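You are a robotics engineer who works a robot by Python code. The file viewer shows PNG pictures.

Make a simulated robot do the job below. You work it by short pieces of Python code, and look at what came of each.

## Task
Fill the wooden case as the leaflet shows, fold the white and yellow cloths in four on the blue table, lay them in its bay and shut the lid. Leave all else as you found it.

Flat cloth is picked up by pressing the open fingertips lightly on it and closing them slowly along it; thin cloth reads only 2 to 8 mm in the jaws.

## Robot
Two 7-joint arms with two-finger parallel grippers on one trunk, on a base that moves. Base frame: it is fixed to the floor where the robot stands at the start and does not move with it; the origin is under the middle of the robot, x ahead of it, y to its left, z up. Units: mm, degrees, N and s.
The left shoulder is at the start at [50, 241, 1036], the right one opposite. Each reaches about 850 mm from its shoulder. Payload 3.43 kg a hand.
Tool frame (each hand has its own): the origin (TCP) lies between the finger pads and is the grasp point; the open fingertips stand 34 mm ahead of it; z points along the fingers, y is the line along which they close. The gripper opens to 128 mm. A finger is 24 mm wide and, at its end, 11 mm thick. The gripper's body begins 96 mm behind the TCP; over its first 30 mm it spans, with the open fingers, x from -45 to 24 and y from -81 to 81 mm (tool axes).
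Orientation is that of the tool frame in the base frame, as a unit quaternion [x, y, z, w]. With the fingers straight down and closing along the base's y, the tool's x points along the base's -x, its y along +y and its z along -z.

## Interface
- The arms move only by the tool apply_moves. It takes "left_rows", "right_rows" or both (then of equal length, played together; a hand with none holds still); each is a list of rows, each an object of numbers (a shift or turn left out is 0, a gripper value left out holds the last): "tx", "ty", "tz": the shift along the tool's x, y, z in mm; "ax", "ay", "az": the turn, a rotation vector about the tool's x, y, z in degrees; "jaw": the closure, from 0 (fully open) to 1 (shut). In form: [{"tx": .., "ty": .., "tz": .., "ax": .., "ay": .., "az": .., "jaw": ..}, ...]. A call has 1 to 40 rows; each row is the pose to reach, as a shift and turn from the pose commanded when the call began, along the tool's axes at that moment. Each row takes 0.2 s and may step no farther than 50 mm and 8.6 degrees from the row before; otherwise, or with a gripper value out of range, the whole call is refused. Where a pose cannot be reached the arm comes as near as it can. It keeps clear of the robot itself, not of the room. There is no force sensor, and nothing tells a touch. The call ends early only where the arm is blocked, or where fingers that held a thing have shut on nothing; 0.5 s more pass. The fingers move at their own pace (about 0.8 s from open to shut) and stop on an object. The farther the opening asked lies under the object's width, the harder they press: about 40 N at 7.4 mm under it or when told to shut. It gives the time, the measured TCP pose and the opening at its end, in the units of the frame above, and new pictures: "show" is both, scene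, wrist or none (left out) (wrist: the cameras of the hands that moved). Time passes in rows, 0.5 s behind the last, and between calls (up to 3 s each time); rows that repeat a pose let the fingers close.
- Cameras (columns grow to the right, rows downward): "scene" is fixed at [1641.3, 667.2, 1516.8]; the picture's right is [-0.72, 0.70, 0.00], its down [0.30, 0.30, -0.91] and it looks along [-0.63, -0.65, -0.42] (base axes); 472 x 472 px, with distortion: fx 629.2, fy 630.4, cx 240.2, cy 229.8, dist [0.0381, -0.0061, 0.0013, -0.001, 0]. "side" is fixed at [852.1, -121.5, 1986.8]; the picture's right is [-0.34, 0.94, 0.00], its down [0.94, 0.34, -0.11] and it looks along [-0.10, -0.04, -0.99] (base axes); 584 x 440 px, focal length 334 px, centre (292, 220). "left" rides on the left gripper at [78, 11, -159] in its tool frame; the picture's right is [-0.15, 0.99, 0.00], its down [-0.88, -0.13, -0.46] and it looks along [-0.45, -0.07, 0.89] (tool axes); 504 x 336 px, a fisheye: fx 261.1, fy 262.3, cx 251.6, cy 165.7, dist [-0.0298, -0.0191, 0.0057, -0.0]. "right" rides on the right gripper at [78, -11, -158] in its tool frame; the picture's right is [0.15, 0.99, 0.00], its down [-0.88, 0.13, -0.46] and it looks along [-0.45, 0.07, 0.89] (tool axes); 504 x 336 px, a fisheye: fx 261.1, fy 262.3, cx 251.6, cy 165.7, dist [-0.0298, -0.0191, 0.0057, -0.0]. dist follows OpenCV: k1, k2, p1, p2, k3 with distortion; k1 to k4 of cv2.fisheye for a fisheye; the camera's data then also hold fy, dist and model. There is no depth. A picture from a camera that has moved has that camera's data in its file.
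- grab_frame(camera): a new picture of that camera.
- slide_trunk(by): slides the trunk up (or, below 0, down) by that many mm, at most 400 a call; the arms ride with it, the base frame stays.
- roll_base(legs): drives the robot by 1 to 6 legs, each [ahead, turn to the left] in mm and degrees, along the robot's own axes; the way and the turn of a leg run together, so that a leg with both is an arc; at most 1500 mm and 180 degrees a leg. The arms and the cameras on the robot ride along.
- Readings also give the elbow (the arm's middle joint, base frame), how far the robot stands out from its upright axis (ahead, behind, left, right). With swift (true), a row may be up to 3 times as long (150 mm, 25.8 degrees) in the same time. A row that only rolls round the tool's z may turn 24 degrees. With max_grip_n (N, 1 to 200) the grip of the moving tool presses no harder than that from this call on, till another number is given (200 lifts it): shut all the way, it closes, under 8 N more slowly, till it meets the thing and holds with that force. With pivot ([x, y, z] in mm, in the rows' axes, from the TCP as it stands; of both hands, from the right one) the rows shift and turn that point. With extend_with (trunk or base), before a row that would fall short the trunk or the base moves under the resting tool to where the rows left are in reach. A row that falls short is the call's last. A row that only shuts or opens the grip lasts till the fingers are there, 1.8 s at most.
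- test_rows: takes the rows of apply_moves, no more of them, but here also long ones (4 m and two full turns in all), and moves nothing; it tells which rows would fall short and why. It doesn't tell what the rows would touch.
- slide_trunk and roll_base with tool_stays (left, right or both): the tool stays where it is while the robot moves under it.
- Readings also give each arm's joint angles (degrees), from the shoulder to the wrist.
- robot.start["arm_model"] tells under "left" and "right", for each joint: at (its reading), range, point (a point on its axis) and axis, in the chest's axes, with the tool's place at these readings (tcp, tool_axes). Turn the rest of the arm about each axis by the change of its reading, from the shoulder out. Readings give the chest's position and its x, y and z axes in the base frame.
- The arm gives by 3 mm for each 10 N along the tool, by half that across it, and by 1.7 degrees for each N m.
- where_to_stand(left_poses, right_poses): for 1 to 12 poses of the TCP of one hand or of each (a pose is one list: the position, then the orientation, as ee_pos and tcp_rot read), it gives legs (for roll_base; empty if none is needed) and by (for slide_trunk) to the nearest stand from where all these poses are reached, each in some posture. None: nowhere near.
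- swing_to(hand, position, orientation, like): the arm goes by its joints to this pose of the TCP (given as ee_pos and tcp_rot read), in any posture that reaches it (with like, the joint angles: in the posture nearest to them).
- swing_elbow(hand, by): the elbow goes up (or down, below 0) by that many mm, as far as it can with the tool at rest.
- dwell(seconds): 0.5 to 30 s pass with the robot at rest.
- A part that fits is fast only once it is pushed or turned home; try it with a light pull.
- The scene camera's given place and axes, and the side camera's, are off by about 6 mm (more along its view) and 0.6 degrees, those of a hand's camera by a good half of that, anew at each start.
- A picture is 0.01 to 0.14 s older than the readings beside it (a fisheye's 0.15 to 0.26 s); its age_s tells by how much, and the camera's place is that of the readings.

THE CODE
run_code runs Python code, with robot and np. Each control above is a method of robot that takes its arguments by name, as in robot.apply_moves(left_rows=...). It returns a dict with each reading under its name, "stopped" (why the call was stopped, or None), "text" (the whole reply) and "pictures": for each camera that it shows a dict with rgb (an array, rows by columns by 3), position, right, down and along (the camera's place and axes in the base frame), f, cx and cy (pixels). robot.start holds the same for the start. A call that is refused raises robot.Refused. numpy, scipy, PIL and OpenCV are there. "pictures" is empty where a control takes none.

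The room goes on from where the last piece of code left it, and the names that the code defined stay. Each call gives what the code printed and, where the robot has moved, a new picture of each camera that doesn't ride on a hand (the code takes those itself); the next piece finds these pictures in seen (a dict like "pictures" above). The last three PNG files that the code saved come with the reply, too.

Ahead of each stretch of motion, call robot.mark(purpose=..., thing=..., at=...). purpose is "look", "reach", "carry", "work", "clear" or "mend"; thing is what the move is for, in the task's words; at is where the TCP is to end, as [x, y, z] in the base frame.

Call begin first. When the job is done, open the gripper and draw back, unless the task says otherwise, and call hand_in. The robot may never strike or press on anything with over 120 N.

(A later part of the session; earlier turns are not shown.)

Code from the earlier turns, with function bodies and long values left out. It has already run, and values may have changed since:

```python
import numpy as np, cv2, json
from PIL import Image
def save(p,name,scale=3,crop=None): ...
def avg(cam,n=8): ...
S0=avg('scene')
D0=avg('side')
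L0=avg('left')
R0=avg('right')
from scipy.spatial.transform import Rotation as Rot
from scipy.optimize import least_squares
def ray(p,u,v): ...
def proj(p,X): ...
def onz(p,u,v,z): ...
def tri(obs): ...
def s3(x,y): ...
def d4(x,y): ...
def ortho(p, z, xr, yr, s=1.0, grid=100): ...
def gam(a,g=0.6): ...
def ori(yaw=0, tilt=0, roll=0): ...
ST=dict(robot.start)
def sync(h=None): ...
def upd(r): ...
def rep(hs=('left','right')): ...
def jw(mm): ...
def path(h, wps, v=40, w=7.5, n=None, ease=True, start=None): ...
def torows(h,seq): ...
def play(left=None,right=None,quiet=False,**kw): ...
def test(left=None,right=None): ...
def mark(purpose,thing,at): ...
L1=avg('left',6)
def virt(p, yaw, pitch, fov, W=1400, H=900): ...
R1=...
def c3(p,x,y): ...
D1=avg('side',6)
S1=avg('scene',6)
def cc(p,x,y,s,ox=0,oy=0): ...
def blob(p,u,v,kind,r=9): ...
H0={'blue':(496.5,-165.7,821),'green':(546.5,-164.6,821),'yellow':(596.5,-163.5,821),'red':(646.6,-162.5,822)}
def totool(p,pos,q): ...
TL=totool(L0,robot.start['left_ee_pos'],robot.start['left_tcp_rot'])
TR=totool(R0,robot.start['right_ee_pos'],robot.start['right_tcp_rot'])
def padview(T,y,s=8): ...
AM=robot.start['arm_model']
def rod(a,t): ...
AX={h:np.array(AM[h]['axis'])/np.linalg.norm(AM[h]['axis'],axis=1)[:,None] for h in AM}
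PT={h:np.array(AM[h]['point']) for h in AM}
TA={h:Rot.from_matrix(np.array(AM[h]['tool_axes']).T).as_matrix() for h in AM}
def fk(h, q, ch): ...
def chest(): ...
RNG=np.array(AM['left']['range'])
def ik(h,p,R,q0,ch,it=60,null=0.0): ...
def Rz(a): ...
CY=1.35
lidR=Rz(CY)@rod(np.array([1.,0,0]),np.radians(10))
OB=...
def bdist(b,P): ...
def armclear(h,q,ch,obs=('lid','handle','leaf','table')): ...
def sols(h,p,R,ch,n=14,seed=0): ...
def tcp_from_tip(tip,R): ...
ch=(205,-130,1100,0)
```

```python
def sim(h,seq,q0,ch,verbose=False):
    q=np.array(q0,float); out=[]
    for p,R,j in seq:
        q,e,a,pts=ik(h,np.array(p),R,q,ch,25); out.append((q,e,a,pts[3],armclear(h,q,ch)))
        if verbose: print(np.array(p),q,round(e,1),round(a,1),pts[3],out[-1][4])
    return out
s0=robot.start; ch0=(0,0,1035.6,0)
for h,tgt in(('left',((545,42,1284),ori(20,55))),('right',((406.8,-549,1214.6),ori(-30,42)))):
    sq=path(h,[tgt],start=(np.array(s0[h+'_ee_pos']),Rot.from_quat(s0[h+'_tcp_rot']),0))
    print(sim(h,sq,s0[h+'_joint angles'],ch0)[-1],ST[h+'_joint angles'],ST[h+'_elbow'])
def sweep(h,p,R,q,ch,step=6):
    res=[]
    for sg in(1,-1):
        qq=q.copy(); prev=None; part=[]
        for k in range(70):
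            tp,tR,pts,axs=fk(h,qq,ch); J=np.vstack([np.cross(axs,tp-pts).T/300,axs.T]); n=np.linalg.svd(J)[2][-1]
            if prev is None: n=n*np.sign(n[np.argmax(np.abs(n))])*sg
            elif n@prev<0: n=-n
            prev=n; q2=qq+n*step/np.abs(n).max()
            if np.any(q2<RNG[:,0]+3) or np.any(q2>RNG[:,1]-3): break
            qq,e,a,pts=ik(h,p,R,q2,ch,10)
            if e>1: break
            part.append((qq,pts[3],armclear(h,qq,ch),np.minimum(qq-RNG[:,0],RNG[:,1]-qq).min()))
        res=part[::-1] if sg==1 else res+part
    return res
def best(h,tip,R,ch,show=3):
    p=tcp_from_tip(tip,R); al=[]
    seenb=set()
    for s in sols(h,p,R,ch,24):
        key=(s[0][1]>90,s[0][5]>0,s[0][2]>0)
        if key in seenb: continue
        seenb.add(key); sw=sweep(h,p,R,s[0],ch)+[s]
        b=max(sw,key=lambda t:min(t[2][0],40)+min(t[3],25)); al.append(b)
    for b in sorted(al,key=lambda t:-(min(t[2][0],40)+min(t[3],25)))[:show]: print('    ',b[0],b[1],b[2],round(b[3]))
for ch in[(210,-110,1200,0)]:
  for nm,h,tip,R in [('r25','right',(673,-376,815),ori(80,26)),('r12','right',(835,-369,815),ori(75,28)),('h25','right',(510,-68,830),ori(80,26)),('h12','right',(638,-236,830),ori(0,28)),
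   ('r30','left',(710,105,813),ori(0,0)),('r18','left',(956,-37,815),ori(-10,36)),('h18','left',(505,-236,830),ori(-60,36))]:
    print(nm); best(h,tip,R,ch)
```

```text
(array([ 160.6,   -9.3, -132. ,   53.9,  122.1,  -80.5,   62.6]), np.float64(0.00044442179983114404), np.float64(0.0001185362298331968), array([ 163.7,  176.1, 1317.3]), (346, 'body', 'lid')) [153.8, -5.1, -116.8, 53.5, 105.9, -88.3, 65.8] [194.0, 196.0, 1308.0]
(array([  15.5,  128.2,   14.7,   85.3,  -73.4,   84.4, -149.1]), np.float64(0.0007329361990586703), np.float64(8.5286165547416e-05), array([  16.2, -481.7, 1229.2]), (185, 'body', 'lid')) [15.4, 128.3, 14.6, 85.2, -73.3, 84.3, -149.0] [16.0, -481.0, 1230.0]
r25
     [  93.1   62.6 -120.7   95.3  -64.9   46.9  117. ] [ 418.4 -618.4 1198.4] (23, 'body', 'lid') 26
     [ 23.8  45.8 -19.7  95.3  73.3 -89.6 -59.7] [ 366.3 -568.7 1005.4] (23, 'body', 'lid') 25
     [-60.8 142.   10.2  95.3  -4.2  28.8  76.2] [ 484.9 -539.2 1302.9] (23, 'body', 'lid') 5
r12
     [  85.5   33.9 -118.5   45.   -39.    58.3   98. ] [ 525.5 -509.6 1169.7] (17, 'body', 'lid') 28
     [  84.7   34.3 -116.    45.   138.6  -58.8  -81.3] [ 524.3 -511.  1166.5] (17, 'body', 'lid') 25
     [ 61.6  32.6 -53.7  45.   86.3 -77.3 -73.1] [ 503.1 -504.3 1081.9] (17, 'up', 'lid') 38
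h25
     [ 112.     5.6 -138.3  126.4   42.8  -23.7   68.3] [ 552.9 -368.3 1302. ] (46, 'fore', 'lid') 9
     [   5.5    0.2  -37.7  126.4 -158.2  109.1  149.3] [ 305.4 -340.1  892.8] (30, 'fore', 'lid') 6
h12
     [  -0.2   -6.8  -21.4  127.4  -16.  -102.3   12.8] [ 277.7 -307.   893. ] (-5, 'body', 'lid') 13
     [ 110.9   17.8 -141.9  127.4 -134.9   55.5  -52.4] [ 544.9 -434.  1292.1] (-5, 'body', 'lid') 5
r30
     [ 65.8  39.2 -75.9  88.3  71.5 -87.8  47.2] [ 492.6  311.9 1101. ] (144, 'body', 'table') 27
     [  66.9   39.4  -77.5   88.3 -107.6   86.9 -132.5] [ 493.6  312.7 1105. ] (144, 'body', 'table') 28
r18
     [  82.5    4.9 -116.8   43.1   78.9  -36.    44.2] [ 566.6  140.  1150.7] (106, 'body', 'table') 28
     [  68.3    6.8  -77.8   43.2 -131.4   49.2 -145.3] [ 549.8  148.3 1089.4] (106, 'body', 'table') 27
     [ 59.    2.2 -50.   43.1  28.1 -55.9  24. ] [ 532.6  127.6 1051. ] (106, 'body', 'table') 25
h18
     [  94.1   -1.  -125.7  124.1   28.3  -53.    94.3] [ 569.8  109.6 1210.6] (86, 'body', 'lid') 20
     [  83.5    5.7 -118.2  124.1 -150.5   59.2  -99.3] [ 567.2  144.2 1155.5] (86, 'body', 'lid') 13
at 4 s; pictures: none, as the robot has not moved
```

```python
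def base_sim(legs,s=None):
    x,y,t=s or ST['robot x, y, heading']; t=np.radians(t); out=[]
    for a,b in legs:
        b=np.radians(b)
        for k in range(20):
            x+=a/20*np.cos(t+b/40); y+=a/20*np.sin(t+b/40); t+=b/20; out.append((x,y,np.degrees(t)))
    return np.array(out)
legs=[[125,-57],[125,56.8]]
e=base_sim(legs)[-1]; print(e)
mark('reach','rings behind the lid and on the table',(755,-75,1449))
r=robot.slide_trunk(by=165); upd(r); print(r['stopped'])
r=robot.roll_base(legs=legs); upd(r); sync(); print(r['text'])
L2=avg('left',4); R2=avg('right',4)
save(np.vstack([L2['rgb'],R2['rgb']]),'a.png',2)
```

```text
[ 210.5 -114.5    0. ]
None
time: 15.6
left_ee_pos: [668.3, -294.0, 1449.2]
left_tcp_rot: [0.039, 0.886, -0.02, 0.461]
left_opening: 128.1
left_joint angles: [153.9, -4.8, -116.6, 54.0, 105.8, -88.1, 66.1]
left_elbow: [416.0, -4.0, 1473.0]
right_ee_pos: [292.6, -770.8, 1379.2]
right_tcp_rot: [0.433, 0.827, -0.166, 0.318]
right_opening: 128.1
right_joint angles: [15.6, 128.2, 14.6, 85.4, -73.4, 84.4, -149.0]
right_elbow: [-33.0, -544.0, 1394.0]
trunk travel left (down, up): [-372.0, 29.0]
robot x, y, heading: [156.5, -100.3, -25.0]
stands out: [600.0, 280.0, 300.0, 630.0]
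chest position: [157.2, -101.1, 1200.8]
chest axes: [[0.9056, -0.4241, 0.0], [0.4241, 0.9056, 0.0], [0.0, 0.0, 1.0]]
stopped in leg 2: the robot was blocked (the scanner: something stands in the base's way); the commanded pose is now the measured one
at 16 s; pictures: scene, side, a.png
```

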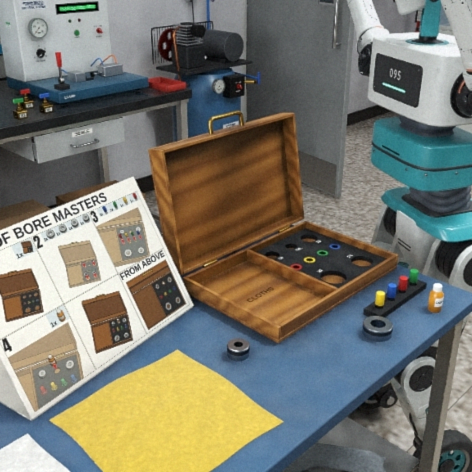

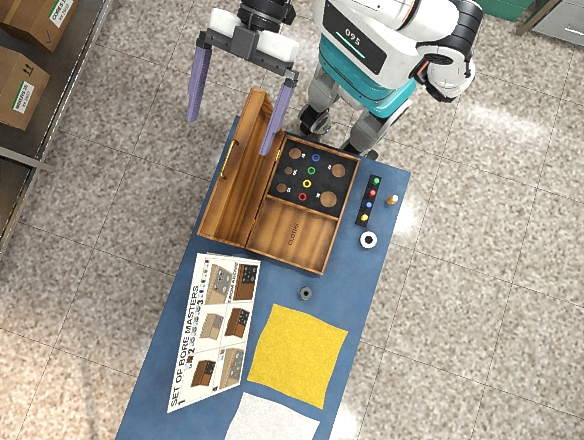

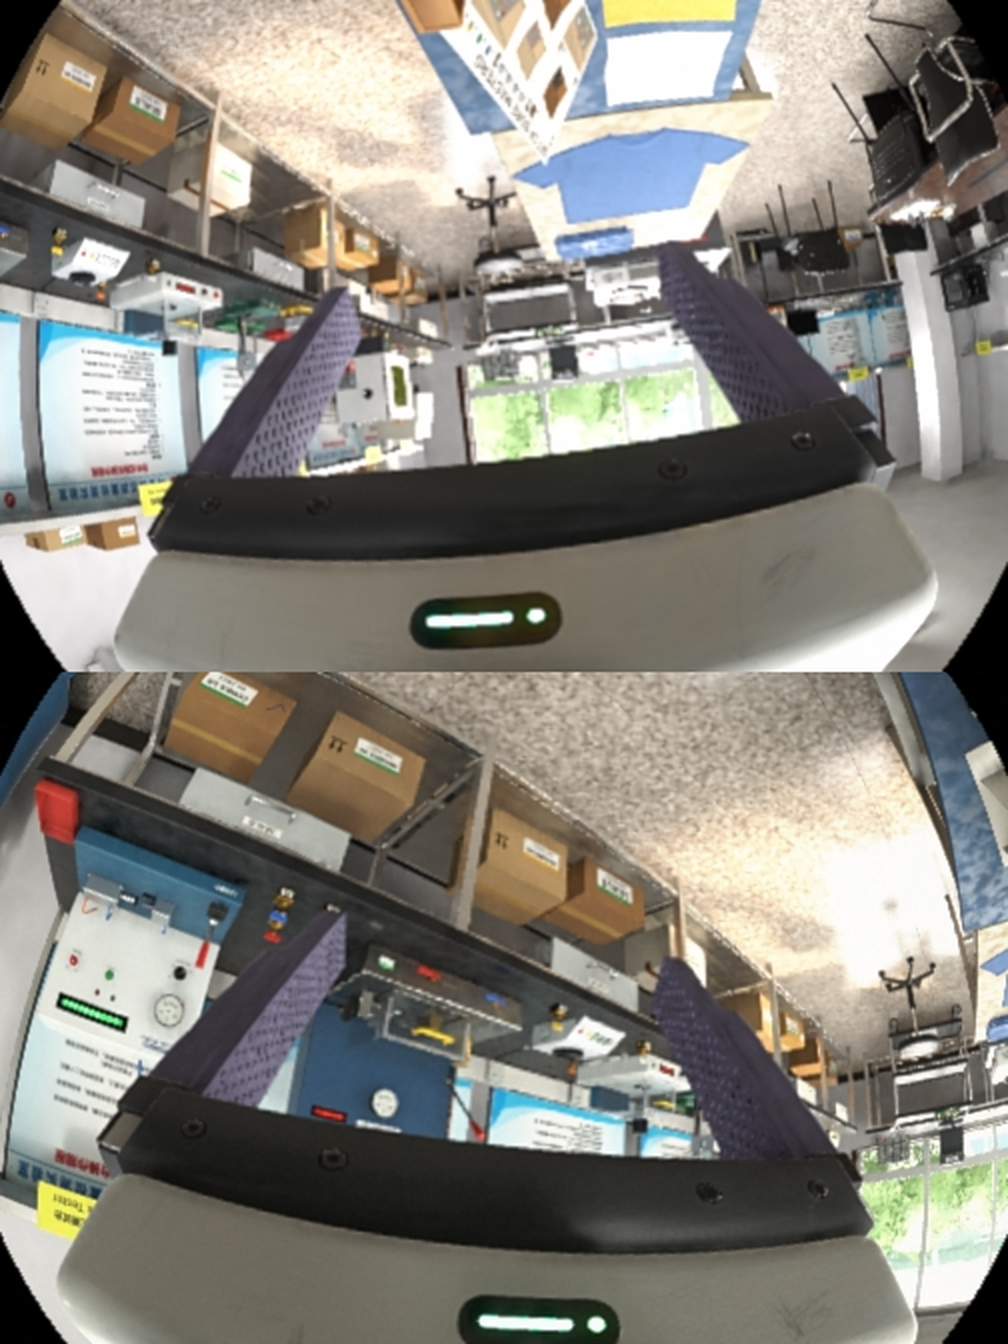

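```python
legs=[[12,15],[40,10]]
print(base_sim(legs)[-1])
r=robot.roll_base(legs=legs); upd(r); sync(); print(r['text'])
```

```text
[ 207.7 -107.4    0. ]
time: 18.4
left_ee_pos: [679.4, -267.9, 1449.2]
left_tcp_rot: [0.016, 0.887, -0.008, 0.462]
left_opening: 128.1
left_joint angles: [153.9, -4.8, -116.6, 54.0, 105.8, -88.1, 66.1]
left_elbow: [412.0, 8.0, 1473.0]
right_ee_pos: [329.2, -763.6, 1379.2]
right_tcp_rot: [0.411, 0.838, -0.158, 0.322]
right_opening: 128.1
right_joint angles: [15.6, 128.2, 14.6, 85.4, -73.4, 84.4, -149.0]
right_elbow: [-7.0, -554.0, 1394.0]
trunk travel left (down, up): [-372.0, 29.0]
robot x, y, heading: [156.4, -99.1, -22.1]
stands out: [600.0, 280.0, 300.0, 630.0]
chest position: [159.0, -101.8, 1200.8]
chest axes: [[0.9265, -0.3762, 0.0], [0.3762, 0.9265, 0.0], [0.0, 0.0, 1.0]]
stopped in leg 1: the robot was blocked (the scanner: something stands in the base's way); the commanded pose is now the measured one
at 18 s; pictures: scene, side
```

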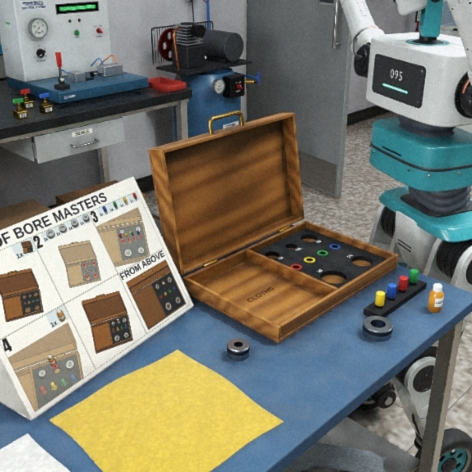

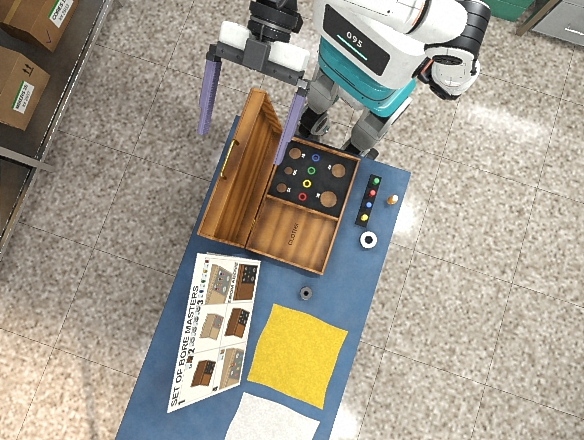

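```python
ch=chest(); print(ch)
R=ori(-15,0); hov=np.array([709,108,935.])
sq=path('left',[((700,40,1130),ori(-13,12),jw(100)),(hov,R,jw(84))],v=45)
o=sim('left',sq,ST['left_joint angles'],ch,True)
test(left=sq)
for nm,h,tip,Rr in [('h30','left',(620,-68,825),ori(-30,0)),('r18','left',(956,-37,815),ori(-12,28)),('h18','left',(503,-236,830),ori(-60,28))]:
    print(nm); best(h,tip,Rr,ch)
```

```text
(159.0, -101.8, 1200.8, np.float64(-22.099329107552297))
[ 680.6 -245.7 1435.5] [ 155.     0.4 -116.4   61.3  106.6  -87.6   67.4] 0.0 0.0 [ 419.2   35.9 1478.1] (328, 'body', 'handle')
[ 682.6 -206.9 1409.2] [ 156.1    9.  -116.4   72.1  108.   -86.8   68.5] 0.1 0.0 [ 431.3   81.1 1479.7] (315, 'body', 'handle')
[ 684.7 -170.2 1381.5] [ 156.5   16.7 -116.9   80.7  109.2  -86.2   68.4] 0.0 0.0 [ 442.4  121.4 1474.3] (307, 'body', 'handle')
[ 686.7 -135.5 1352.4] [ 156.5   23.9 -117.8   87.8  110.1  -85.8   67.5] 0.0 0.0 [ 452.4  157.5 1463.7] (302, 'body', 'handle')
[ 688.8 -102.9 1322. ] [ 156.2   30.6 -119.2   93.6  110.7  -85.6   65.8] 0.0 0.0 [ 461.2  190.  1449.1] (301, 'body', 'handle')
[ 690.8  -72.5 1290.4] [ 155.5   36.9 -120.8   98.3  111.   -85.4   63.6] 0.0 0.0 [ 468.8  218.8 1431.6] (303, 'body', 'handle')
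[ 692.8  -44.3 1257.8] [ 154.5   42.7 -122.8  102.1  111.   -85.3   60.9] 0.0 0.0 [ 475.   243.9 1412. ] (308, 'body', 'handle')
[ 694.7  -18.3 1224.2] [ 153.1   48.1 -125.   104.8  110.7  -85.3   57.8] 0.0 0.0 [ 480.1  265.3 1391.3] (314, 'body', 'lid')
[ 696.7    5.4 1189.7] [ 151.3   52.8 -127.3  106.6  110.1  -85.2   54.3] 0.0 0.0 [ 484.2  282.8 1370.4] (318, 'body', 'lid')
[ 698.7   26.7 1154.5] [ 149.    56.9 -129.8  107.4  109.4  -84.9   50.6] 0.0 0.0 [ 487.7  296.3 1350.5] (317, 'body', 'lid')
[ 700.6   45.8 1118.5] [ 146.4   60.3 -132.2  107.7  108.1  -84.1   47.1] 0.0 0.0 [ 490.4  306.5 1332.2] (319, 'body', 'lid')
[ 702.5   63.  1080.4] [ 143.6   63.3 -134.9  108.3  105.7  -82.2   44.7] 0.0 0.0 [ 492.1  315.2 1314.8] (325, 'body', 'lid')
[ 704.4   78.6 1040.1] [ 139.9   65.4 -137.5  108.   103.5  -79.5   42.2] 0.0 0.0 [ 494.8  320.3 1299.5] (331, 'body', 'lid')
[706.3  92.1 998. ] [ 135.3   66.3 -139.8  106.5  101.8  -76.    39.5] 0.0 0.0 [ 499.9  321.  1287. ] (293, 'body', 'table')
[708.2 103.6 954.7] [ 129.6   65.9 -141.7  103.9  101.   -71.7   36.6] 0.0 0.0 [ 508.4  316.6 1276.8] (251, 'body', 'table')
[709. 108. 935.] [ 126.7   65.2 -142.4  102.3  101.1  -69.5   35.3] 0.0 0.0 [ 513.6  312.8 1272.4] (232, 'body', 'table')
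every row is in reach
h30
     [ 64.   47.8 -77.8 110.4  71.3 -89.   53. ] [ 564.8  227.3 1106.7] (151, 'body', 'lid') 26
     [  66.2   48.1  -80.6  110.4 -107.7   87.5 -126.5] [ 567.2  227.4 1114.1] (151, 'body', 'lid') 27
r18
     [  86.4   32.6 -118.    51.3   89.3  -40.9   36.9] [ 603.2  142.1 1174.6] (120, 'body', 'table') 29
     [  87.9   31.8 -122.    51.3   92.4  -39.4   36.9] [ 604.   138.6 1180.5] (120, 'body', 'table') 25
     [  71.5   34.8  -82.5   51.3 -115.1   53.6 -147. ] [ 590.9  156.7 1118.8] (120, 'body', 'table') 25
h18
     [ 100.6   16.3 -129.7  128.5   39.3  -53.2   96.3] [ 600.4   57.4 1244. ] (69, 'body', 'lid') 15
     [ 100.4   16.5 -129.5  128.5 -140.7   53.4  -84. ] [ 600.7   58.4 1242.7] (69, 'body', 'lid') 15
at 18 s; pictures: scene, side
```

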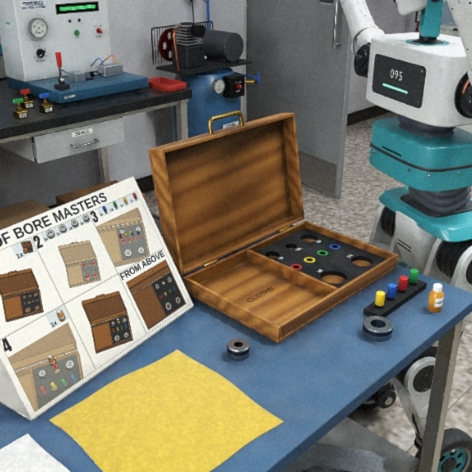

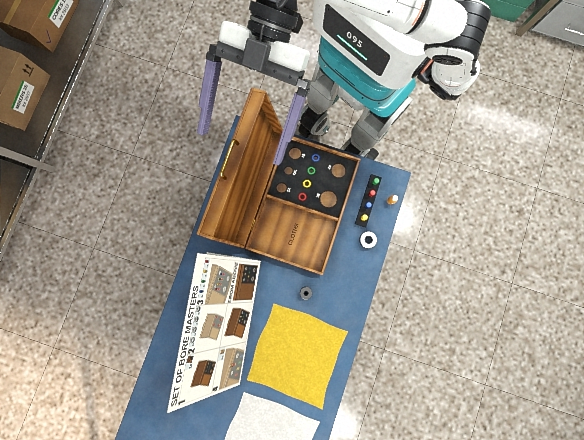

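```python
def snap(h,n=5):
    p=avg(h,n); p['tcp']=np.array(ST[h+'_ee_pos']); p['q']=np.array(ST[h+'_tcp_rot']); p['open']=ST[h+'_opening']; p['hand']=h; return p
mark('reach','ring 30',(710,107,846))
play(left=sq)
L3=snap('left'); save(L3,'a.png',3)
```

```text
t 22.2 stopped None base [156.4, -99.1, -22.1] chest [159.0, -101.8, 1200.9]
  left [708.7 108.  934.2] err [-0.3  0.  -0.8] rot err [-0.  -0.1 -0.2] open 83.0 J [113.9, 70.0, -124.9, 102.4, 95.2, -76.2, 36.3] elb [511.0, 324.0, 1239.0]
at 22 s; pictures: scene, side, a.png
```

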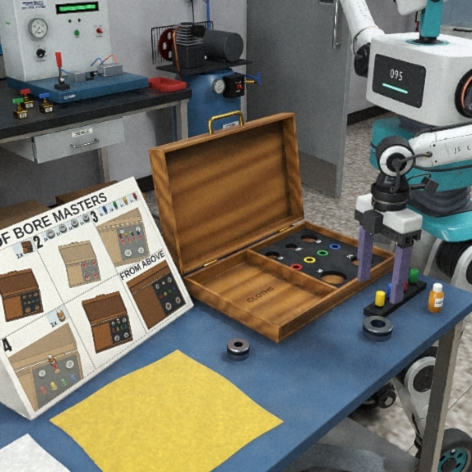

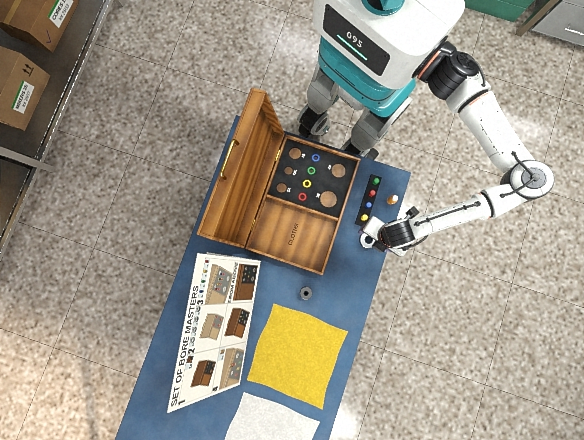

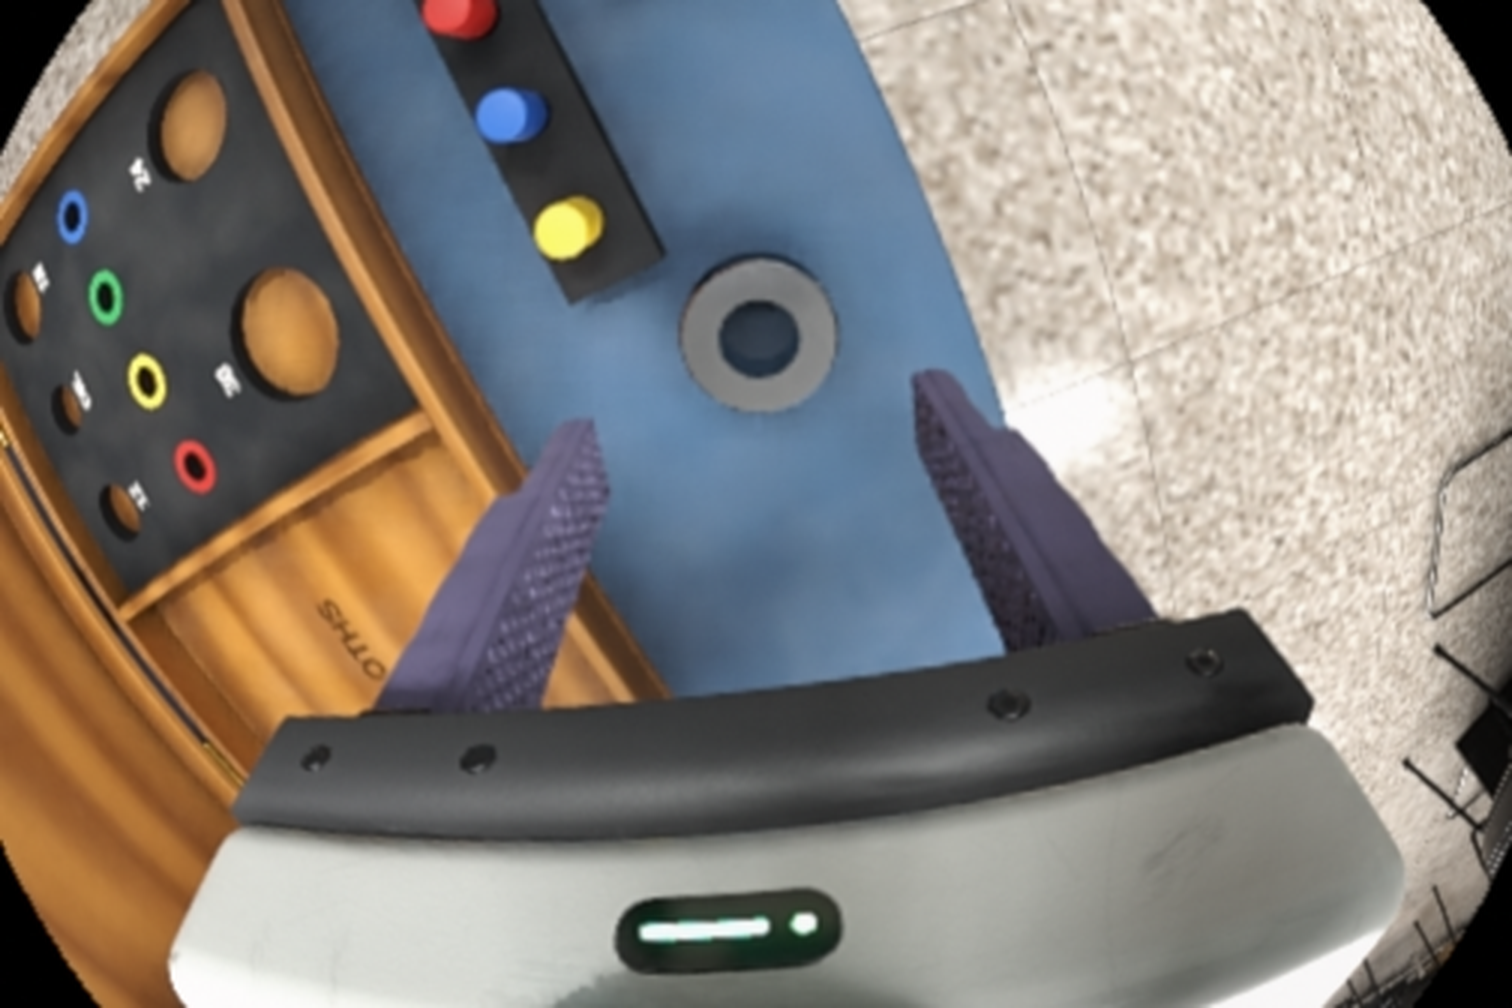

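```python
from scipy.ndimage import map_coordinates, gaussian_filter1d
def samp(p,X,chan=None):
    uv=proj(p,X.reshape(-1,3)).reshape(-1,2); im=p['rgb'].astype(float)
    o=np.stack([map_coordinates(im[...,c],[uv[:,1],uv[:,0]],order=1,cval=np.nan) for c in range(3)],-1)
    return o.reshape(X.shape[:-1]+(3,))
def fitcirc(p,c,r,z,search=6,fixr=False,sign=0,chan=None,arc=None,win=2.5):
    c=np.array(c[:2],float); th=np.linspace(0,2*np.pi,72,endpoint=False)
    if arc is not None: th=np.radians(np.linspace(arc[0],arc[1],48))
    U=np.stack([np.cos(th),np.sin(th)],1)
    px=np.linalg.norm(p['position']-[c[0],c[1],z])/p['f']
    def pts(c,rs):
        xy=c[None,None]+U[:,None]*np.array(rs)[None,:,None]; return np.concatenate([xy,np.full(xy.shape[:2]+(1,),z)],-1)
    def gr(a,b):
        d=a-b
        if chan is not None: return np.nan_to_num(d@np.array(chan,float))
        return np.nan_to_num(np.linalg.norm(d,axis=-1))
    if search:
        bs=-1e9
        for dx in np.arange(-search,search+.1,1.):
            for dy in np.arange(-search,search+.1,1.):
                s=samp(p,pts(c+[dx,dy],[r-px*.9,r+px*.9])); g=gr(s[:,0],s[:,1]); sc=(np.sign(g)*np.sqrt(np.abs(g))).sum()
                if sc>bs: bs=sc;cb=c+[dx,dy]
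        c=cb
    for it in range(3):
        w=max(win,1.3*px); rs=np.arange(r-w-px*.7,r+w+px*.7,px*.1); s=samp(p,pts(c,rs)); g=gr(s[:,:-14],s[:,14:]); rr=rs[7:-7]
        g=gaussian_filter1d(g,3,axis=1,mode='nearest'); k=g.argmax(1); ok=(k>0)&(k<len(rr)-1)&(g.max(1)>0.15*np.median(g.max(1)))
        E=(c[None]+U*rr[k][:,None])[ok]
        if len(E)<8: return None
        f=lambda x: np.linalg.norm(E-x[:2],axis=1)-(r if fixr else x[2])
        so=least_squares(f,[c[0],c[1],r],loss='cauchy',f_scale=.3*px); c=so.x[:2]; r=r if fixr else so.x[2]
    return dict(c=np.array([c[0],c[1],z]),r=r,res=float(np.median(np.abs(f(so.x)))),E=E,uv=proj(p,[c[0],c[1],z]),n=len(E))
def show(p,circs,scale=3,crop=None,pts=()):
    im=Image.fromarray(p['rgb']); ox,oy=(crop[:2] if crop else (0,0))
    if crop: im=im.crop(crop)
    im=np.array(im.resize((im.width*scale,im.height*scale),Image.LANCZOS)); th=np.linspace(0,2*np.pi,40,endpoint=False)
    for c,r in circs:
        for u,v in proj(p,np.array(c)+r*np.stack([np.cos(th),np.sin(th),0*th],1)): cv2.circle(im,(int(round((u-ox+.5)*scale-.5)),int(round((v-oy+.5)*scale-.5))),1,(255,0,255),-1)
    for X in pts:
        u,v=proj(p,X); cv2.drawMarker(im,(int(round((u-ox+.5)*scale-.5)),int(round((v-oy+.5)*scale-.5))),(0,255,255),cv2.MARKER_CROSS,9,1)
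    return im
CH={'blue':(-.5,0,1),'green':(-.5,1,0),'yellow':(.5,.5,-.3),'red':(1,-.5,0)}
for p,h,pos,q in((L0,'left',s0['left_ee_pos'],s0['left_tcp_rot']),(R0,'right',s0['right_ee_pos'],s0['right_tcp_rot'])):
    p['tcp']=np.array(pos);p['q']=np.array(q);p['hand']=h;p['open']=128.1
G0={'blue':(494,-162.5),'green':(544,-161.5),'yellow':(594,-160.5),'red':(644,-159.5)}
OBS=[]  # (view name, landmark, u, v, sigma)
VW={'S0':S0,'D0':D0,'L0':L0,'R0':R0,'R1':R1,'L3':L3,'L1':L1}; CAMOF={'S0':'scene','D0':'side','L0':'left','R0':'right','R1':'right','L3':'left','L1':'left'}
DR={k:[] for k in VW}
def addc(vn,lm,g,r,z,sig=.3,**kw):
    f=fitcirc(VW[vn],g,r,z,**kw)
    if f is None: print(vn,lm,'fail'); return
    print(vn,lm,f['c'],round(f['r'],1),round(f['res'],2),f['n']); OBS.append((vn,lm,f['uv'][0],f['uv'][1],sig)); DR.setdefault(vn,[]).append((f['c'],f['r'])); return f
for vn in('S0','D0','L0','R0','R1','L3'):
    for k,g in G0.items():
        if k=='red' and vn in('S0','R0'): continue
        if k in('blue','green') and vn=='R1': continue
        addc(vn,k,g,13.5,820,search=11,chan=CH[k])
for vn in('S0','D0','L0','L3'):
    addc(vn,'r30',(709,108),14.5,823,search=8,chan=(-1,-1,-1))
Image.fromarray(show(L3,DR['L3'])).save('a.png'); Image.fromarray(show(S0,DR['S0'],6,(230,220,460,350))).save('b.png')
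```

```text
S0 blue [ 497.4 -170.7  820. ] 14.7 0.75 69
S0 green [ 547.  -169.7  820. ] 14.3 0.75 67
S0 yellow [ 596.8 -168.6  820. ] 14.6 0.68 71
D0 blue [ 493.3 -162.4  820. ] 14.4 0.35 72
D0 green [ 543.1 -161.3  820. ] 14.1 0.34 72
D0 yellow [ 593.1 -160.3  820. ] 14.3 0.36 72
D0 red [ 643.1 -159.5  820. ] 14.5 0.35 72
L0 blue [ 493.4 -160.5  820. ] 14.2 0.21 72
L0 green [ 543.2 -159.5  820. ] 14.3 0.22 72
L0 yellow [ 593.3 -158.6  820. ] 14.4 0.25 72
L0 red [ 643.  -157.5  820. ] 14.6 0.25 72
R0 blue [ 489.9 -161.6  820. ] 14.1 0.2 72
R0 green [ 539.9 -160.6  820. ] 14.1 0.24 72
R0 yellow [ 590.1 -159.7  820. ] 14.5 0.23 72
R1 yellow [ 601.  -161.7  820. ] 14.2 0.25 72
R1 red [ 651.5 -161.   820. ] 14.5 0.26 72
L3 blue [ 493.4 -158.5  820. ] 13.8 0.32 72
L3 green [ 543.  -157.8  820. ] 13.7 0.2 72
L3 yellow [ 592.6 -157.   820. ] 13.8 0.15 72
L3 red [ 642.1 -156.2  820. ] 13.8 0.3 72
S0 r30 [712.7 104.2 823. ] 14.1 0.21 72
D0 r30 [708.1 108.6 823. ] 13.7 0.36 72
L0 r30 [705.6 109.1 823. ] 12.6 0.28 72
L3 r30 [706.1 110.5 823. ] 14.4 0.11 72
at 22 s; pictures: a.png, b.png
```

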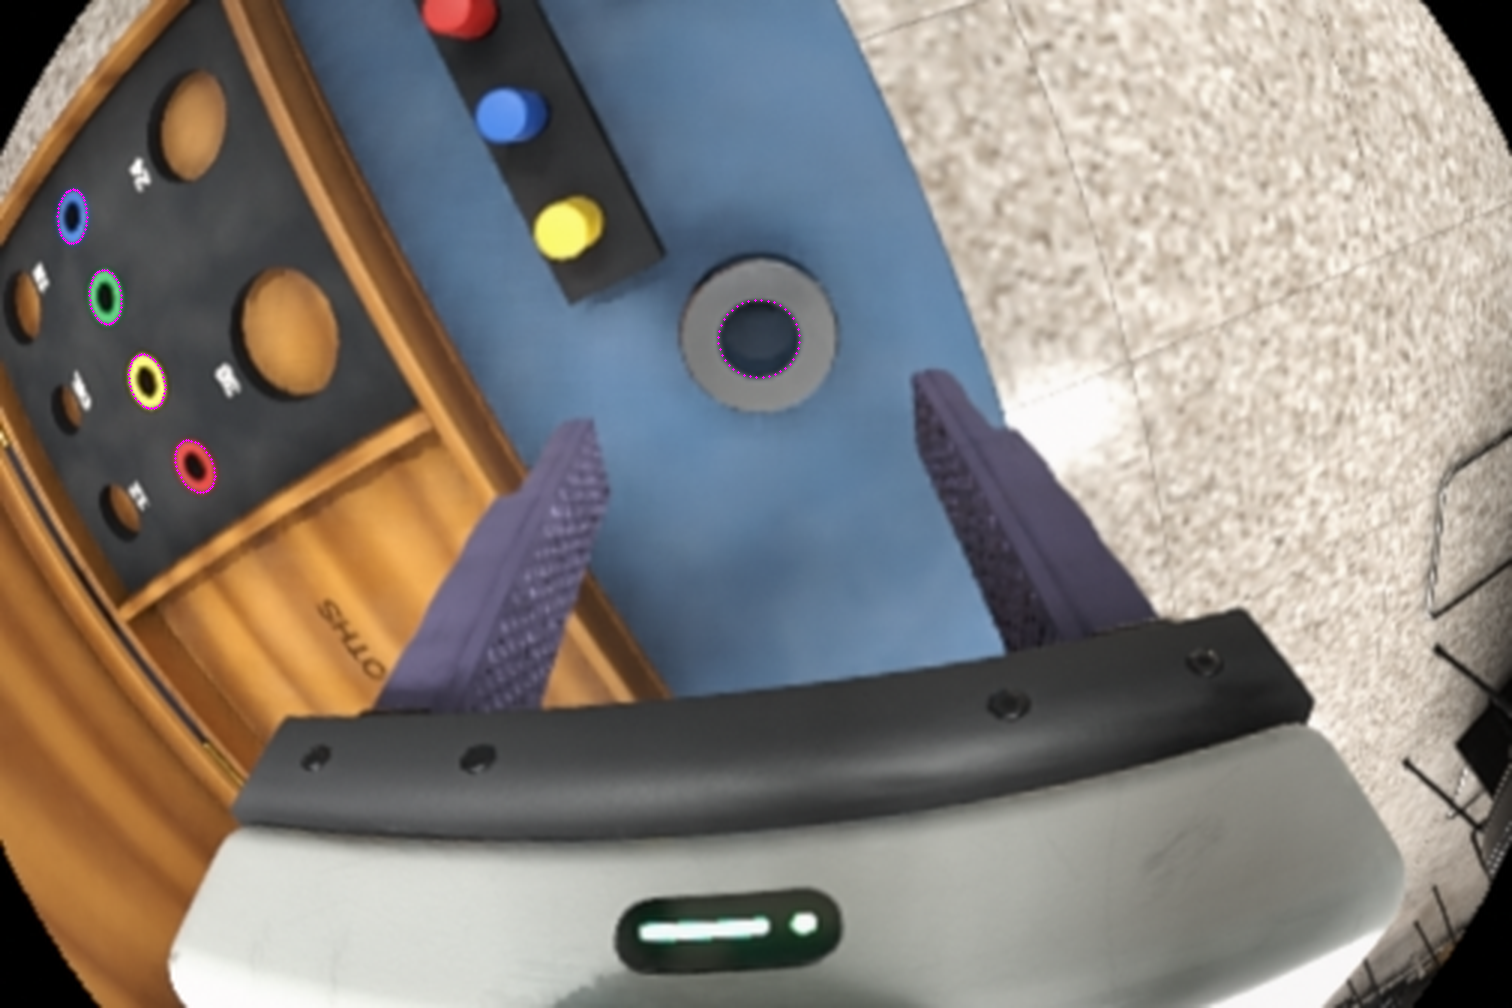

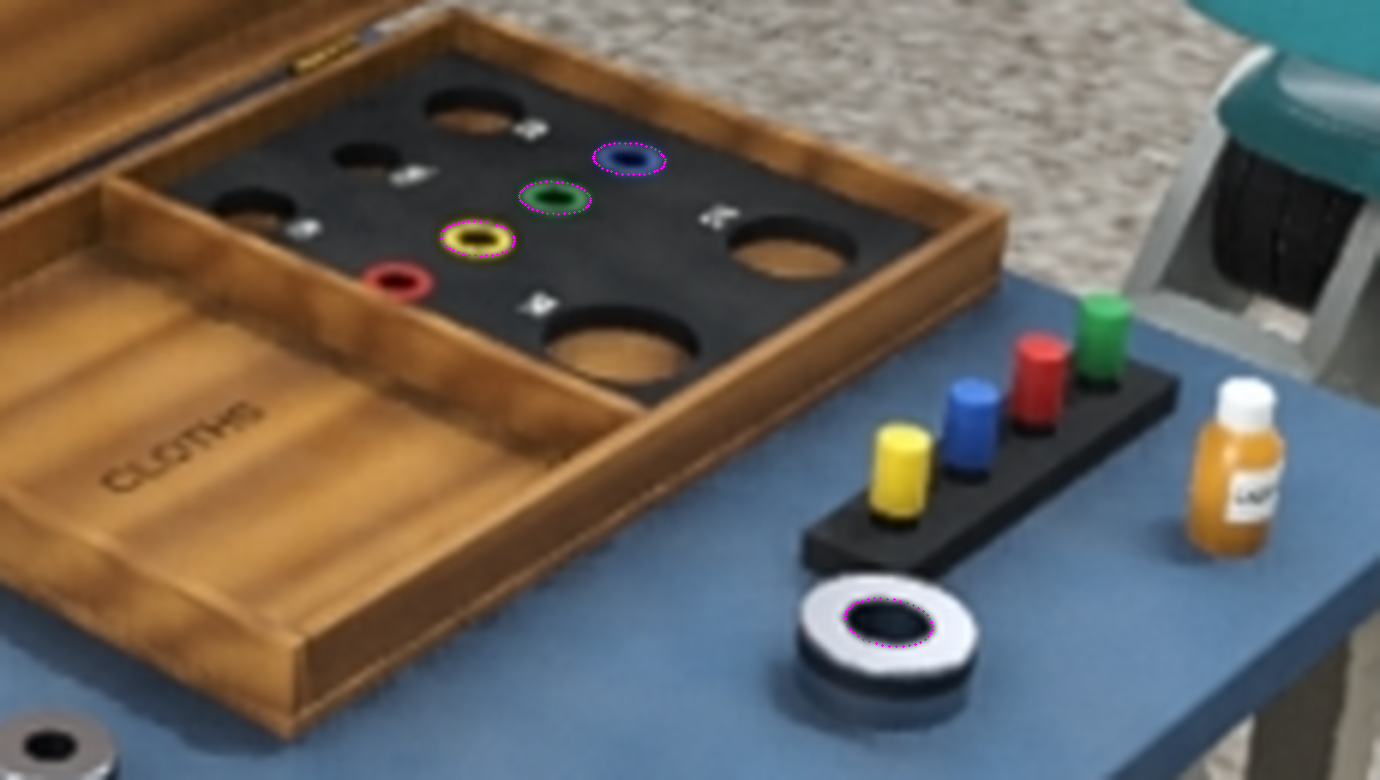

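```python
def edge_obs(p,A,B,n=6,w=4.0):
    # subpixel edge points near the projection of the 3D segment A-B
    out=[]; im=p['rgb'].astype(float)
    for t in np.linspace(0,1,n):
        X=np.array(A)*(1-t)+np.array(B)*t; uv=proj(p,X); d=proj(p,X+(np.array(B)-np.array(A))*.01)-uv; d/=np.linalg.norm(d); nn=np.array([-d[1],d[0]])
        s=np.arange(-w-1,w+1.01,.1); acc=0
        for o in(-1,0,1):
            Q=uv+o*d+s[:,None]*nn; acc=acc+np.stack([map_coordinates(im[...,c],[Q[:,1],Q[:,0]],order=1) for c in range(3)],-1)/3
        g=gaussian_filter1d(np.linalg.norm(acc[20:]-acc[:-20],axis=1),3); k=g.argmax()
        if 0<k<len(g)-1 and g[k]>18: out.append((X,uv+s[10:-10][k]*nn,nn))
    return out
FE=[]
def addfingers(vn,w=4.0):
    p=VW[vn]; T=totool(p,p['tcp'],p['q']); hw=p['open']/2
    for sg in(-1,1):
        for kind,A,B in(('tip',(-8,sg*hw,34),(8,sg*hw,34)),('side',(-12,sg*hw,27),(-12,sg*hw,-40))):
            for X,uv,nn in edge_obs(T,A,B,4 if kind=='tip' else 7,w): FE.append((vn,kind,sg,X,uv,nn))
for vn in('L0','R0','L3'): addfingers(vn)
TV={vn:totool(VW[vn],VW[vn]['tcp'],VW[vn]['q']) for vn in('L0','R0','L3')}
for vn in TV: print(vn,[ (k[0],sg,round(float((uv-proj(TV[vn],X))@nn),1)) for v,k,sg,X,uv,nn in FE if v==vn])
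for vn in('S0','D0','L1','R1'):
    addc(vn,'r18',(957,-36),8.5,821,search=12,chan=(-1,-1,-1),sig=.4)
def man(vn,lm,x,y,s,ox=0,oy=0,sig=.6):
    _,u,v=cc(None,x,y,s,ox,oy); OBS.append((vn,lm,u,v,sig))
for lm,a,b in[('yc1',(532,1049),(533,935)),('yc2',(850,1266),(832,1047)),('yc3',(149,1261),(429,1240)),('wc',(82,1301),(415,1290)),('cfl',(838,982),(732,817)),('cfr',(1193,766),(881,355)),('lt1',(883,340),(500,88))]:
    man('S0',lm,*a,3); man('D0',lm,*b,4,140,70)
man('L1','yc1',416,126,3);man('L1','yc2',677,116,3);man('L1','yc3',440,245,3);man('L1','wc',446,259,3);man('L1','cfl',542,45,3)
man('R1','yc2',1449,900,8,320,0); man('R1','cfl',1360,772,8,320,0); man('R1','lt1',1207,612,8,320,0); man('L0','cfr',816,353,3,sig=1.)
for lm,X in(('pb',(598,68,846)),('py',(643,69,846)),('pr',(553,67,846)),('pg',(508,66,846))): pass
CAMS=['scene','side','left','right']
CAL={c:np.zeros(6) for c in CAMS}; VD={}
def corr(p,d,e=None):
    o=dict(p); B=np.stack([p['right'],p['down'],p['along']],1); U,_,Vt=np.linalg.svd(B); B=U@Vt
    pos=p['position']+B@d[:3]; B=B@Rot.from_rotvec(np.radians(d[3:])).as_matrix()
    if e is not None: pos=pos+e[:3]; B=Rot.from_rotvec(np.radians(e[3:])).as_matrix()@B
    o['position']=pos; o['right'],o['down'],o['along']=B.T; return o
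LM={}
def BA(verbose=True):
    lms=sorted({o[1] for o in OBS if sum(q[1]==o[1] for q in OBS)>1}); hv=sorted({o[0] for o in OBS if CAMOF[o[0]] in('left','right')})
    X0=[LM.get(l) if l in LM else tri([(VW[o[0]],o[2],o[3]) for o in OBS if o[1]==l])[0] for l in lms]
    tv={vn:totool(VW[vn],VW[vn]['tcp'],VW[vn]['q']) for vn in{f[0] for f in FE}}
    byv={}
    for o in OBS:
        if o[1] in lms: byv.setdefault(o[0],[]).append(o)
    def unpack(x):
        c={k:x[6*i:6*i+6] for i,k in enumerate(CAMS)}; n=24; v={k:x[n+6*i:n+6*i+6] for i,k in enumerate(hv)}; n+=6*len(hv)
        return c,v,x[n:n+3],dict(zip(lms,x[n+3:].reshape(-1,3)))
    def f(x,det=False):
        c,v,fg,L=unpack(x); r=[];dd={}
        for vn,os in byv.items():
            p=corr(VW[vn],c[CAMOF[vn]],v.get(vn)); e=proj(p,[L[o[1]] for o in os]).reshape(-1,2)-np.array([o[2:4] for o in os]); dd[vn]={o[1]:np.round(a,1).tolist() for o,a in zip(os,e)}
            r.append((e/np.array([o[4] for o in os])[:,None]).ravel())
        for vn,T in tv.items():
            fe=[q for q in FE if q[0]==vn]; p=corr(T,c[CAMOF[vn]])
            X=np.array([q[3]+[-fg[0],q[2]*fg[1],fg[2]] for q in fe]); e=((proj(p,X)-np.array([q[4] for q in fe]))*np.array([q[5] for q in fe])).sum(1); r.append(e/.5); dd['f'+vn]=round(float(np.abs(e).mean()),2)
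        for k in CAMS: r.append(c[k]/(np.array([4,4,7,.4,.4,.4]) if k in('scene','side') else np.array([2,2,3,.25,.25,.25])))
        for k in hv: r.append(v[k]/np.array([.6,.6,.6,.08,.08,.08]))
        r.append(fg/np.array([.4,.5,.5]))
        zs=np.array([L[k][2] for k in G0]); r.append((zs-zs.mean())/.1)
        zs=np.array([L[k][2] for k in('yc1','yc2','yc3','wc')]); r.append((zs-zs.mean())/.7)
        return dd if det else np.concatenate(r)
    x0=np.concatenate([np.concatenate([CAL[k] for k in CAMS]),np.concatenate([VD.get(k,np.zeros(6)) for k in hv]),np.zeros(3),np.ravel(X0)])
    so=least_squares(f,x0,loss='soft_l1',f_scale=1.5); c,v,fg,L=unpack(so.x); CAL.update(c); VD.update(v); LM.update(L)
    if verbose:
        print({k:np.round(a,2).tolist() for k,a in c.items()},'finger',fg); print({k:np.round(a,2).tolist() for k,a in v.items()}); print({k:np.round(a,1).tolist() for k,a in L.items()})
        if verbose>1: print(f(so.x,True))
def CV(vn): return corr(VW[vn],CAL[CAMOF[vn]],VD.get(vn))
BA(2)
```

```text
L0 [('t', -1, 0.9), ('t', -1, 0.8), ('t', -1, 1.1), ('t', -1, 2.0), ('s', -1, -1.2), ('s', -1, -1.4), ('s', -1, -1.3), ('s', -1, -2.0), ('s', -1, -1.1), ('s', -1, -1.8), ('s', -1, -1.8), ('t', 1, -0.8), ('t', 1, -0.9), ('t', 1, -0.9), ('t', 1, -1.2), ('s', 1, 0.8), ('s', 1, 0.5), ('s', 1, 0.5), ('s', 1, 0.6), ('s', 1, 0.3), ('s', 1, 0.3), ('s', 1, 0.3)]
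R0 [('t', -1, -0.7), ('t', -1, -0.5), ('t', -1, -0.6), ('s', -1, 0.1), ('s', -1, 2.1), ('s', -1, 0.6), ('s', -1, 0.5), ('s', -1, 0.3), ('s', -1, -0.0), ('s', -1, -0.1), ('t', 1, 1.6), ('t', 1, 1.5), ('t', 1, 1.5), ('s', 1, -2.0), ('s', 1, -1.0), ('s', 1, -2.3), ('s', 1, -2.1)]
L3 [('t', -1, -1.2), ('t', -1, -1.4), ('t', -1, -1.4), ('t', -1, -1.3), ('s', -1, 1.3), ('s', -1, 2.2), ('s', -1, 0.6), ('s', -1, 0.3), ('s', -1, 1.2), ('s', -1, 0.9), ('t', 1, 1.3), ('t', 1, 1.3), ('t', 1, 1.4), ('t', 1, 1.0), ('s', 1, -1.5), ('s', 1, -1.8), ('s', 1, -1.8), ('s', 1, -2.1), ('s', 1, -2.5), ('s', 1, -2.4), ('s', 1, -2.9)]
S0 r18 [957.  -40.3 821. ] 8.2 0.2 72
D0 r18 [954.9 -34.8 821. ] 7.8 0.33 72
L1 r18 [968.2 -28.1 821. ] 6.9 0.55 71
R1 r18 [967.2 -37.3 821. ] 8.1 0.68 72
{'scene': [1.15, -3.17, -1.09, 0.16, 0.56, 0.01], 'side': [3.35, -1.42, -7.84, 0.25, 0.11, 0.05], 'left': [-1.18, 0.83, -14.86, 0.17, 0.21, 0.15], 'right': [-2.52, 0.4, -9.3, 0.08, 0.52, -0.01]} finger [0.  4.  0.5]
{'L0': [-0.42, -0.01, -0.21, 0.0, 0.11, -0.01], 'L1': [0.2, -0.27, 0.22, -0.03, -0.08, -0.05], 'L3': [0.11, 0.05, -0.29, 0.03, -0.01, 0.03], 'R0': [0.15, 0.06, 0.14, 0.02, -0.04, -0.01], 'R1': [0.0, 0.11, 0.02, 0.01, 0.05, 0.04]}
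{'blue': [485.6, -159.2, 828.5], 'cfl': [868.3, 0.8, 844.5], 'cfr': [441.2, -8.4, 842.8], 'green': [535.7, -158.2, 828.5], 'lt1': [447.5, -339.5, 1121.3], 'r18': [947.8, -31.4, 828.7], 'r30': [701.6, 112.6, 829.2], 'red': [636.0, -156.4, 828.5], 'wc': [1330.7, -117.4, 806.4], 'yc1': [1021.2, -123.7, 806.4], 'yc2': [1023.8, 150.1, 806.2], 'yc3': [1290.3, -120.6, 806.1], 'yellow': [585.9, -157.4, 828.5]}
{'S0': {'blue': [0.0, -0.0], 'green': [0.0, -0.0], 'yellow': [-0.0, -0.0], 'r30': [-0.0, -0.0], 'r18': [0.0, 0.0], 'yc1': [-0.3, 0.0], 'yc2': [0.0, -0.1], 'yc3': [-0.0, -0.2], 'wc': [-0.1, 0.1], 'cfl': [0.3, 0.0], 'cfr': [0.3, -0.0], 'lt1': [-0.0, 0.5]}, 'D0': {'blue': [-0.1, -0.1], 'green': [-0.1, -0.0], 'yellow': [-0.1, -0.0], 'red': [-0.1, -0.0], 'r30': [0.0, 0.2], 'r18': [0.1, -0.0], 'yc1': [0.5, -0.1], 'yc2': [0.0, 0.1], 'yc3': [0.0, 0.1], 'wc': [0.2, -0.2], 'cfl': [0.0, 0.4], 'cfr': [-0.0, 0.2], 'lt1': [0.8, -0.6]}, 'L0': {'blue': [0.0, -0.1], 'green': [0.0, -0.1], 'yellow': [-0.0, -0.1], 'red': [-0.1, 0.0], 'r30': [0.0, -0.0], 'cfr': [-0.7, 0.2]}, 'R0': {'blue': [0.1, 0.0], 'green': [-0.0, 0.0], 'yellow': [-0.1, 0.0]}, 'R1': {'yellow': [0.2, 0.0], 'red': [0.1, 0.0], 'r18': [-0.1, -0.2], 'yc2': [0.1, -0.3], 'cfl': [0.1, -0.4], 'lt1': [-0.3, 0.2]}, 'L3': {'blue': [-0.0, 0.1], 'green': [0.0, 0.0], 'yellow': [0.1, -0.0], 'red': [0.1, -0.0], 'r30': [-0.0, -0.0]}, 'L1': {'r18': [-0.1, 0.2], 'yc1': [-0.0, -0.3], 'yc2': [-0.1, 0.4], 'yc3': [0.2, 0.0], 'wc': [-0.2, -0.0], 'cfl': [-0.5, 0.3]}, 'fR0': 0.3, 'fL3': 0.41, 'fL0': 0.33}
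at 22 s; pictures: none, as the robot has not moved
```

```python
def BA(verbose=True):
    lms=sorted({o[1] for o in OBS if sum(q[1]==o[1] for q in OBS)>1}); hv=sorted({o[0] for o in OBS if CAMOF[o[0]] in('left','right')})
    X0=[LM.get(l) if l in LM else tri([(VW[o[0]],o[2],o[3]) for o in OBS if o[1]==l])[0] for l in lms]
    tv={vn:totool(VW[vn],VW[vn]['tcp'],VW[vn]['q']) for vn in sorted({f[0] for f in FE})}; nf=2+len(tv)
    byv={}
    for o in OBS:
        if o[1] in lms: byv.setdefault(o[0],[]).append(o)
    def unpack(x):
        c={k:x[6*i:6*i+6] for i,k in enumerate(CAMS)}; n=24; v={k:x[n+6*i:n+6*i+6] for i,k in enumerate(hv)}; n+=6*len(hv)
        return c,v,x[n:n+nf],dict(zip(lms,x[n+nf:].reshape(-1,3)))
    def f(x,det=False):
        c,v,fg,L=unpack(x); r=[];dd={}
        for vn,os in byv.items():
            p=corr(VW[vn],c[CAMOF[vn]],v.get(vn)); e=proj(p,[L[o[1]] for o in os]).reshape(-1,2)-np.array([o[2:4] for o in os]); dd[vn]={o[1]:np.round(a,1).tolist() for o,a in zip(os,e) if np.abs(a).max()>.35}
            r.append((e/np.array([o[4] for o in os])[:,None]).ravel())
        for i,(vn,T) in enumerate(tv.items()):
            fe=[q for q in FE if q[0]==vn]; p=corr(T,c[CAMOF[vn]])
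            X=np.array([q[3]+[-fg[0],q[2]*fg[2+i],fg[1]] for q in fe]); e=((proj(p,X)-np.array([q[4] for q in fe]))*np.array([q[5] for q in fe])).sum(1); r.append(e/.7); dd['f'+vn]=round(float(np.abs(e).mean()),2)
        n1=sum(map(len,r))
        for k in CAMS: r.append(c[k]/(np.array([4,4,7,.4,.4,.4]) if k in('scene','side') else np.array([2,2,3,.25,.25,.25])))
        for k in hv: r.append(v[k]/np.array([.6,.6,.6,.08,.08,.08]))
        r.append(fg/np.array([.4,.5]+[.5 if VW[vn]['open']>127 else 3 for vn in tv]))
        zs=np.array([L[k][2] for k in G0]); r.append((zs-zs.mean())/.1)
        zs=np.array([L[k][2] for k in('yc1','yc2','yc3','wc')]); r.append((zs-zs.mean())/.7)
        r=np.concatenate(r); a=r[:n1]; r[:n1]=np.sign(a)*np.sqrt(2*2.25*(np.sqrt(1+a*a/2.25)-1))
        return dd if det else r
    x0=np.concatenate([np.concatenate([CAL[k] for k in CAMS]),np.concatenate([VD.get(k,np.zeros(6)) for k in hv]),np.zeros(nf),np.ravel(X0)])
    so=least_squares(f,x0,diff_step=None,max_nfev=25); c,v,fg,L=unpack(so.x); CAL.update(c); VD.update(v); LM.update(L)
    if verbose:
        print({k:np.round(a,2).tolist() for k,a in c.items()},'finger',fg,list(tv)); print({k:np.round(a,2).tolist() for k,a in v.items()}); print({k:np.round(a,1).tolist() for k,a in L.items()})
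        if verbose>1: print(f(so.x,True))
BA(2)
r=robot.test_rows(left_rows=[{'tz':1}]); print(r.keys())
```

```text
{'scene': [-0.35, -1.51, -0.63, -0.03, 0.48, 0.0], 'side': [2.39, -0.14, -1.86, 0.07, 0.07, -0.05], 'left': [-0.64, 1.27, -4.7, 0.31, 0.08, 0.06], 'right': [-2.69, 0.66, -2.21, 0.08, 0.56, -0.12]} finger [-0.2 -0.4  0.3  2.   1.3] ['L0', 'L3', 'R0']
{'L0': [0.12, 0.1, 0.12, 0.02, -0.04, 0.01], 'L1': [-0.21, -0.4, -0.24, -0.06, 0.07, -0.07], 'L3': [0.24, 0.24, 0.07, 0.01, -0.02, 0.05], 'R0': [0.58, -0.37, 0.24, -0.04, -0.1, -0.07], 'R1': [-0.71, 0.4, -0.24, 0.04, 0.12, 0.13]}
{'blue': [490.4, -159.7, 822.2], 'cfl': [873.5, 1.1, 840.3], 'cfr': [445.9, -9.3, 836.7], 'green': [540.4, -158.6, 822.2], 'lt1': [454.0, -340.0, 1116.2], 'r18': [952.7, -31.1, 824.5], 'r30': [705.0, 111.3, 823.3], 'red': [640.4, -156.6, 822.2], 'wc': [1335.1, -117.0, 802.3], 'yc1': [1026.2, -123.1, 802.3], 'yc2': [1027.9, 150.1, 802.0], 'yc3': [1294.7, -120.2, 802.0], 'yellow': [590.6, -157.7, 822.3]}
{'S0': {'lt1': [-0.4, -0.0]}, 'D0': {'yc1': [0.5, 0.1], 'cfl': [0.1, 0.7], 'lt1': [0.6, -0.1]}, 'L0': {'cfr': [-0.6, 0.2]}, 'R0': {}, 'R1': {'red': [0.1, -0.4]}, 'L3': {}, 'L1': {'yc1': [-0.1, -0.6], 'cfl': [-0.7, -0.2]}, 'fL0': 0.24, 'fL3': 0.32, 'fR0': 0.39}
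dict_keys(['stopped', 'text', 'every row is in reach', 'pictures'])
at 22 s; pictures: scene, side
```

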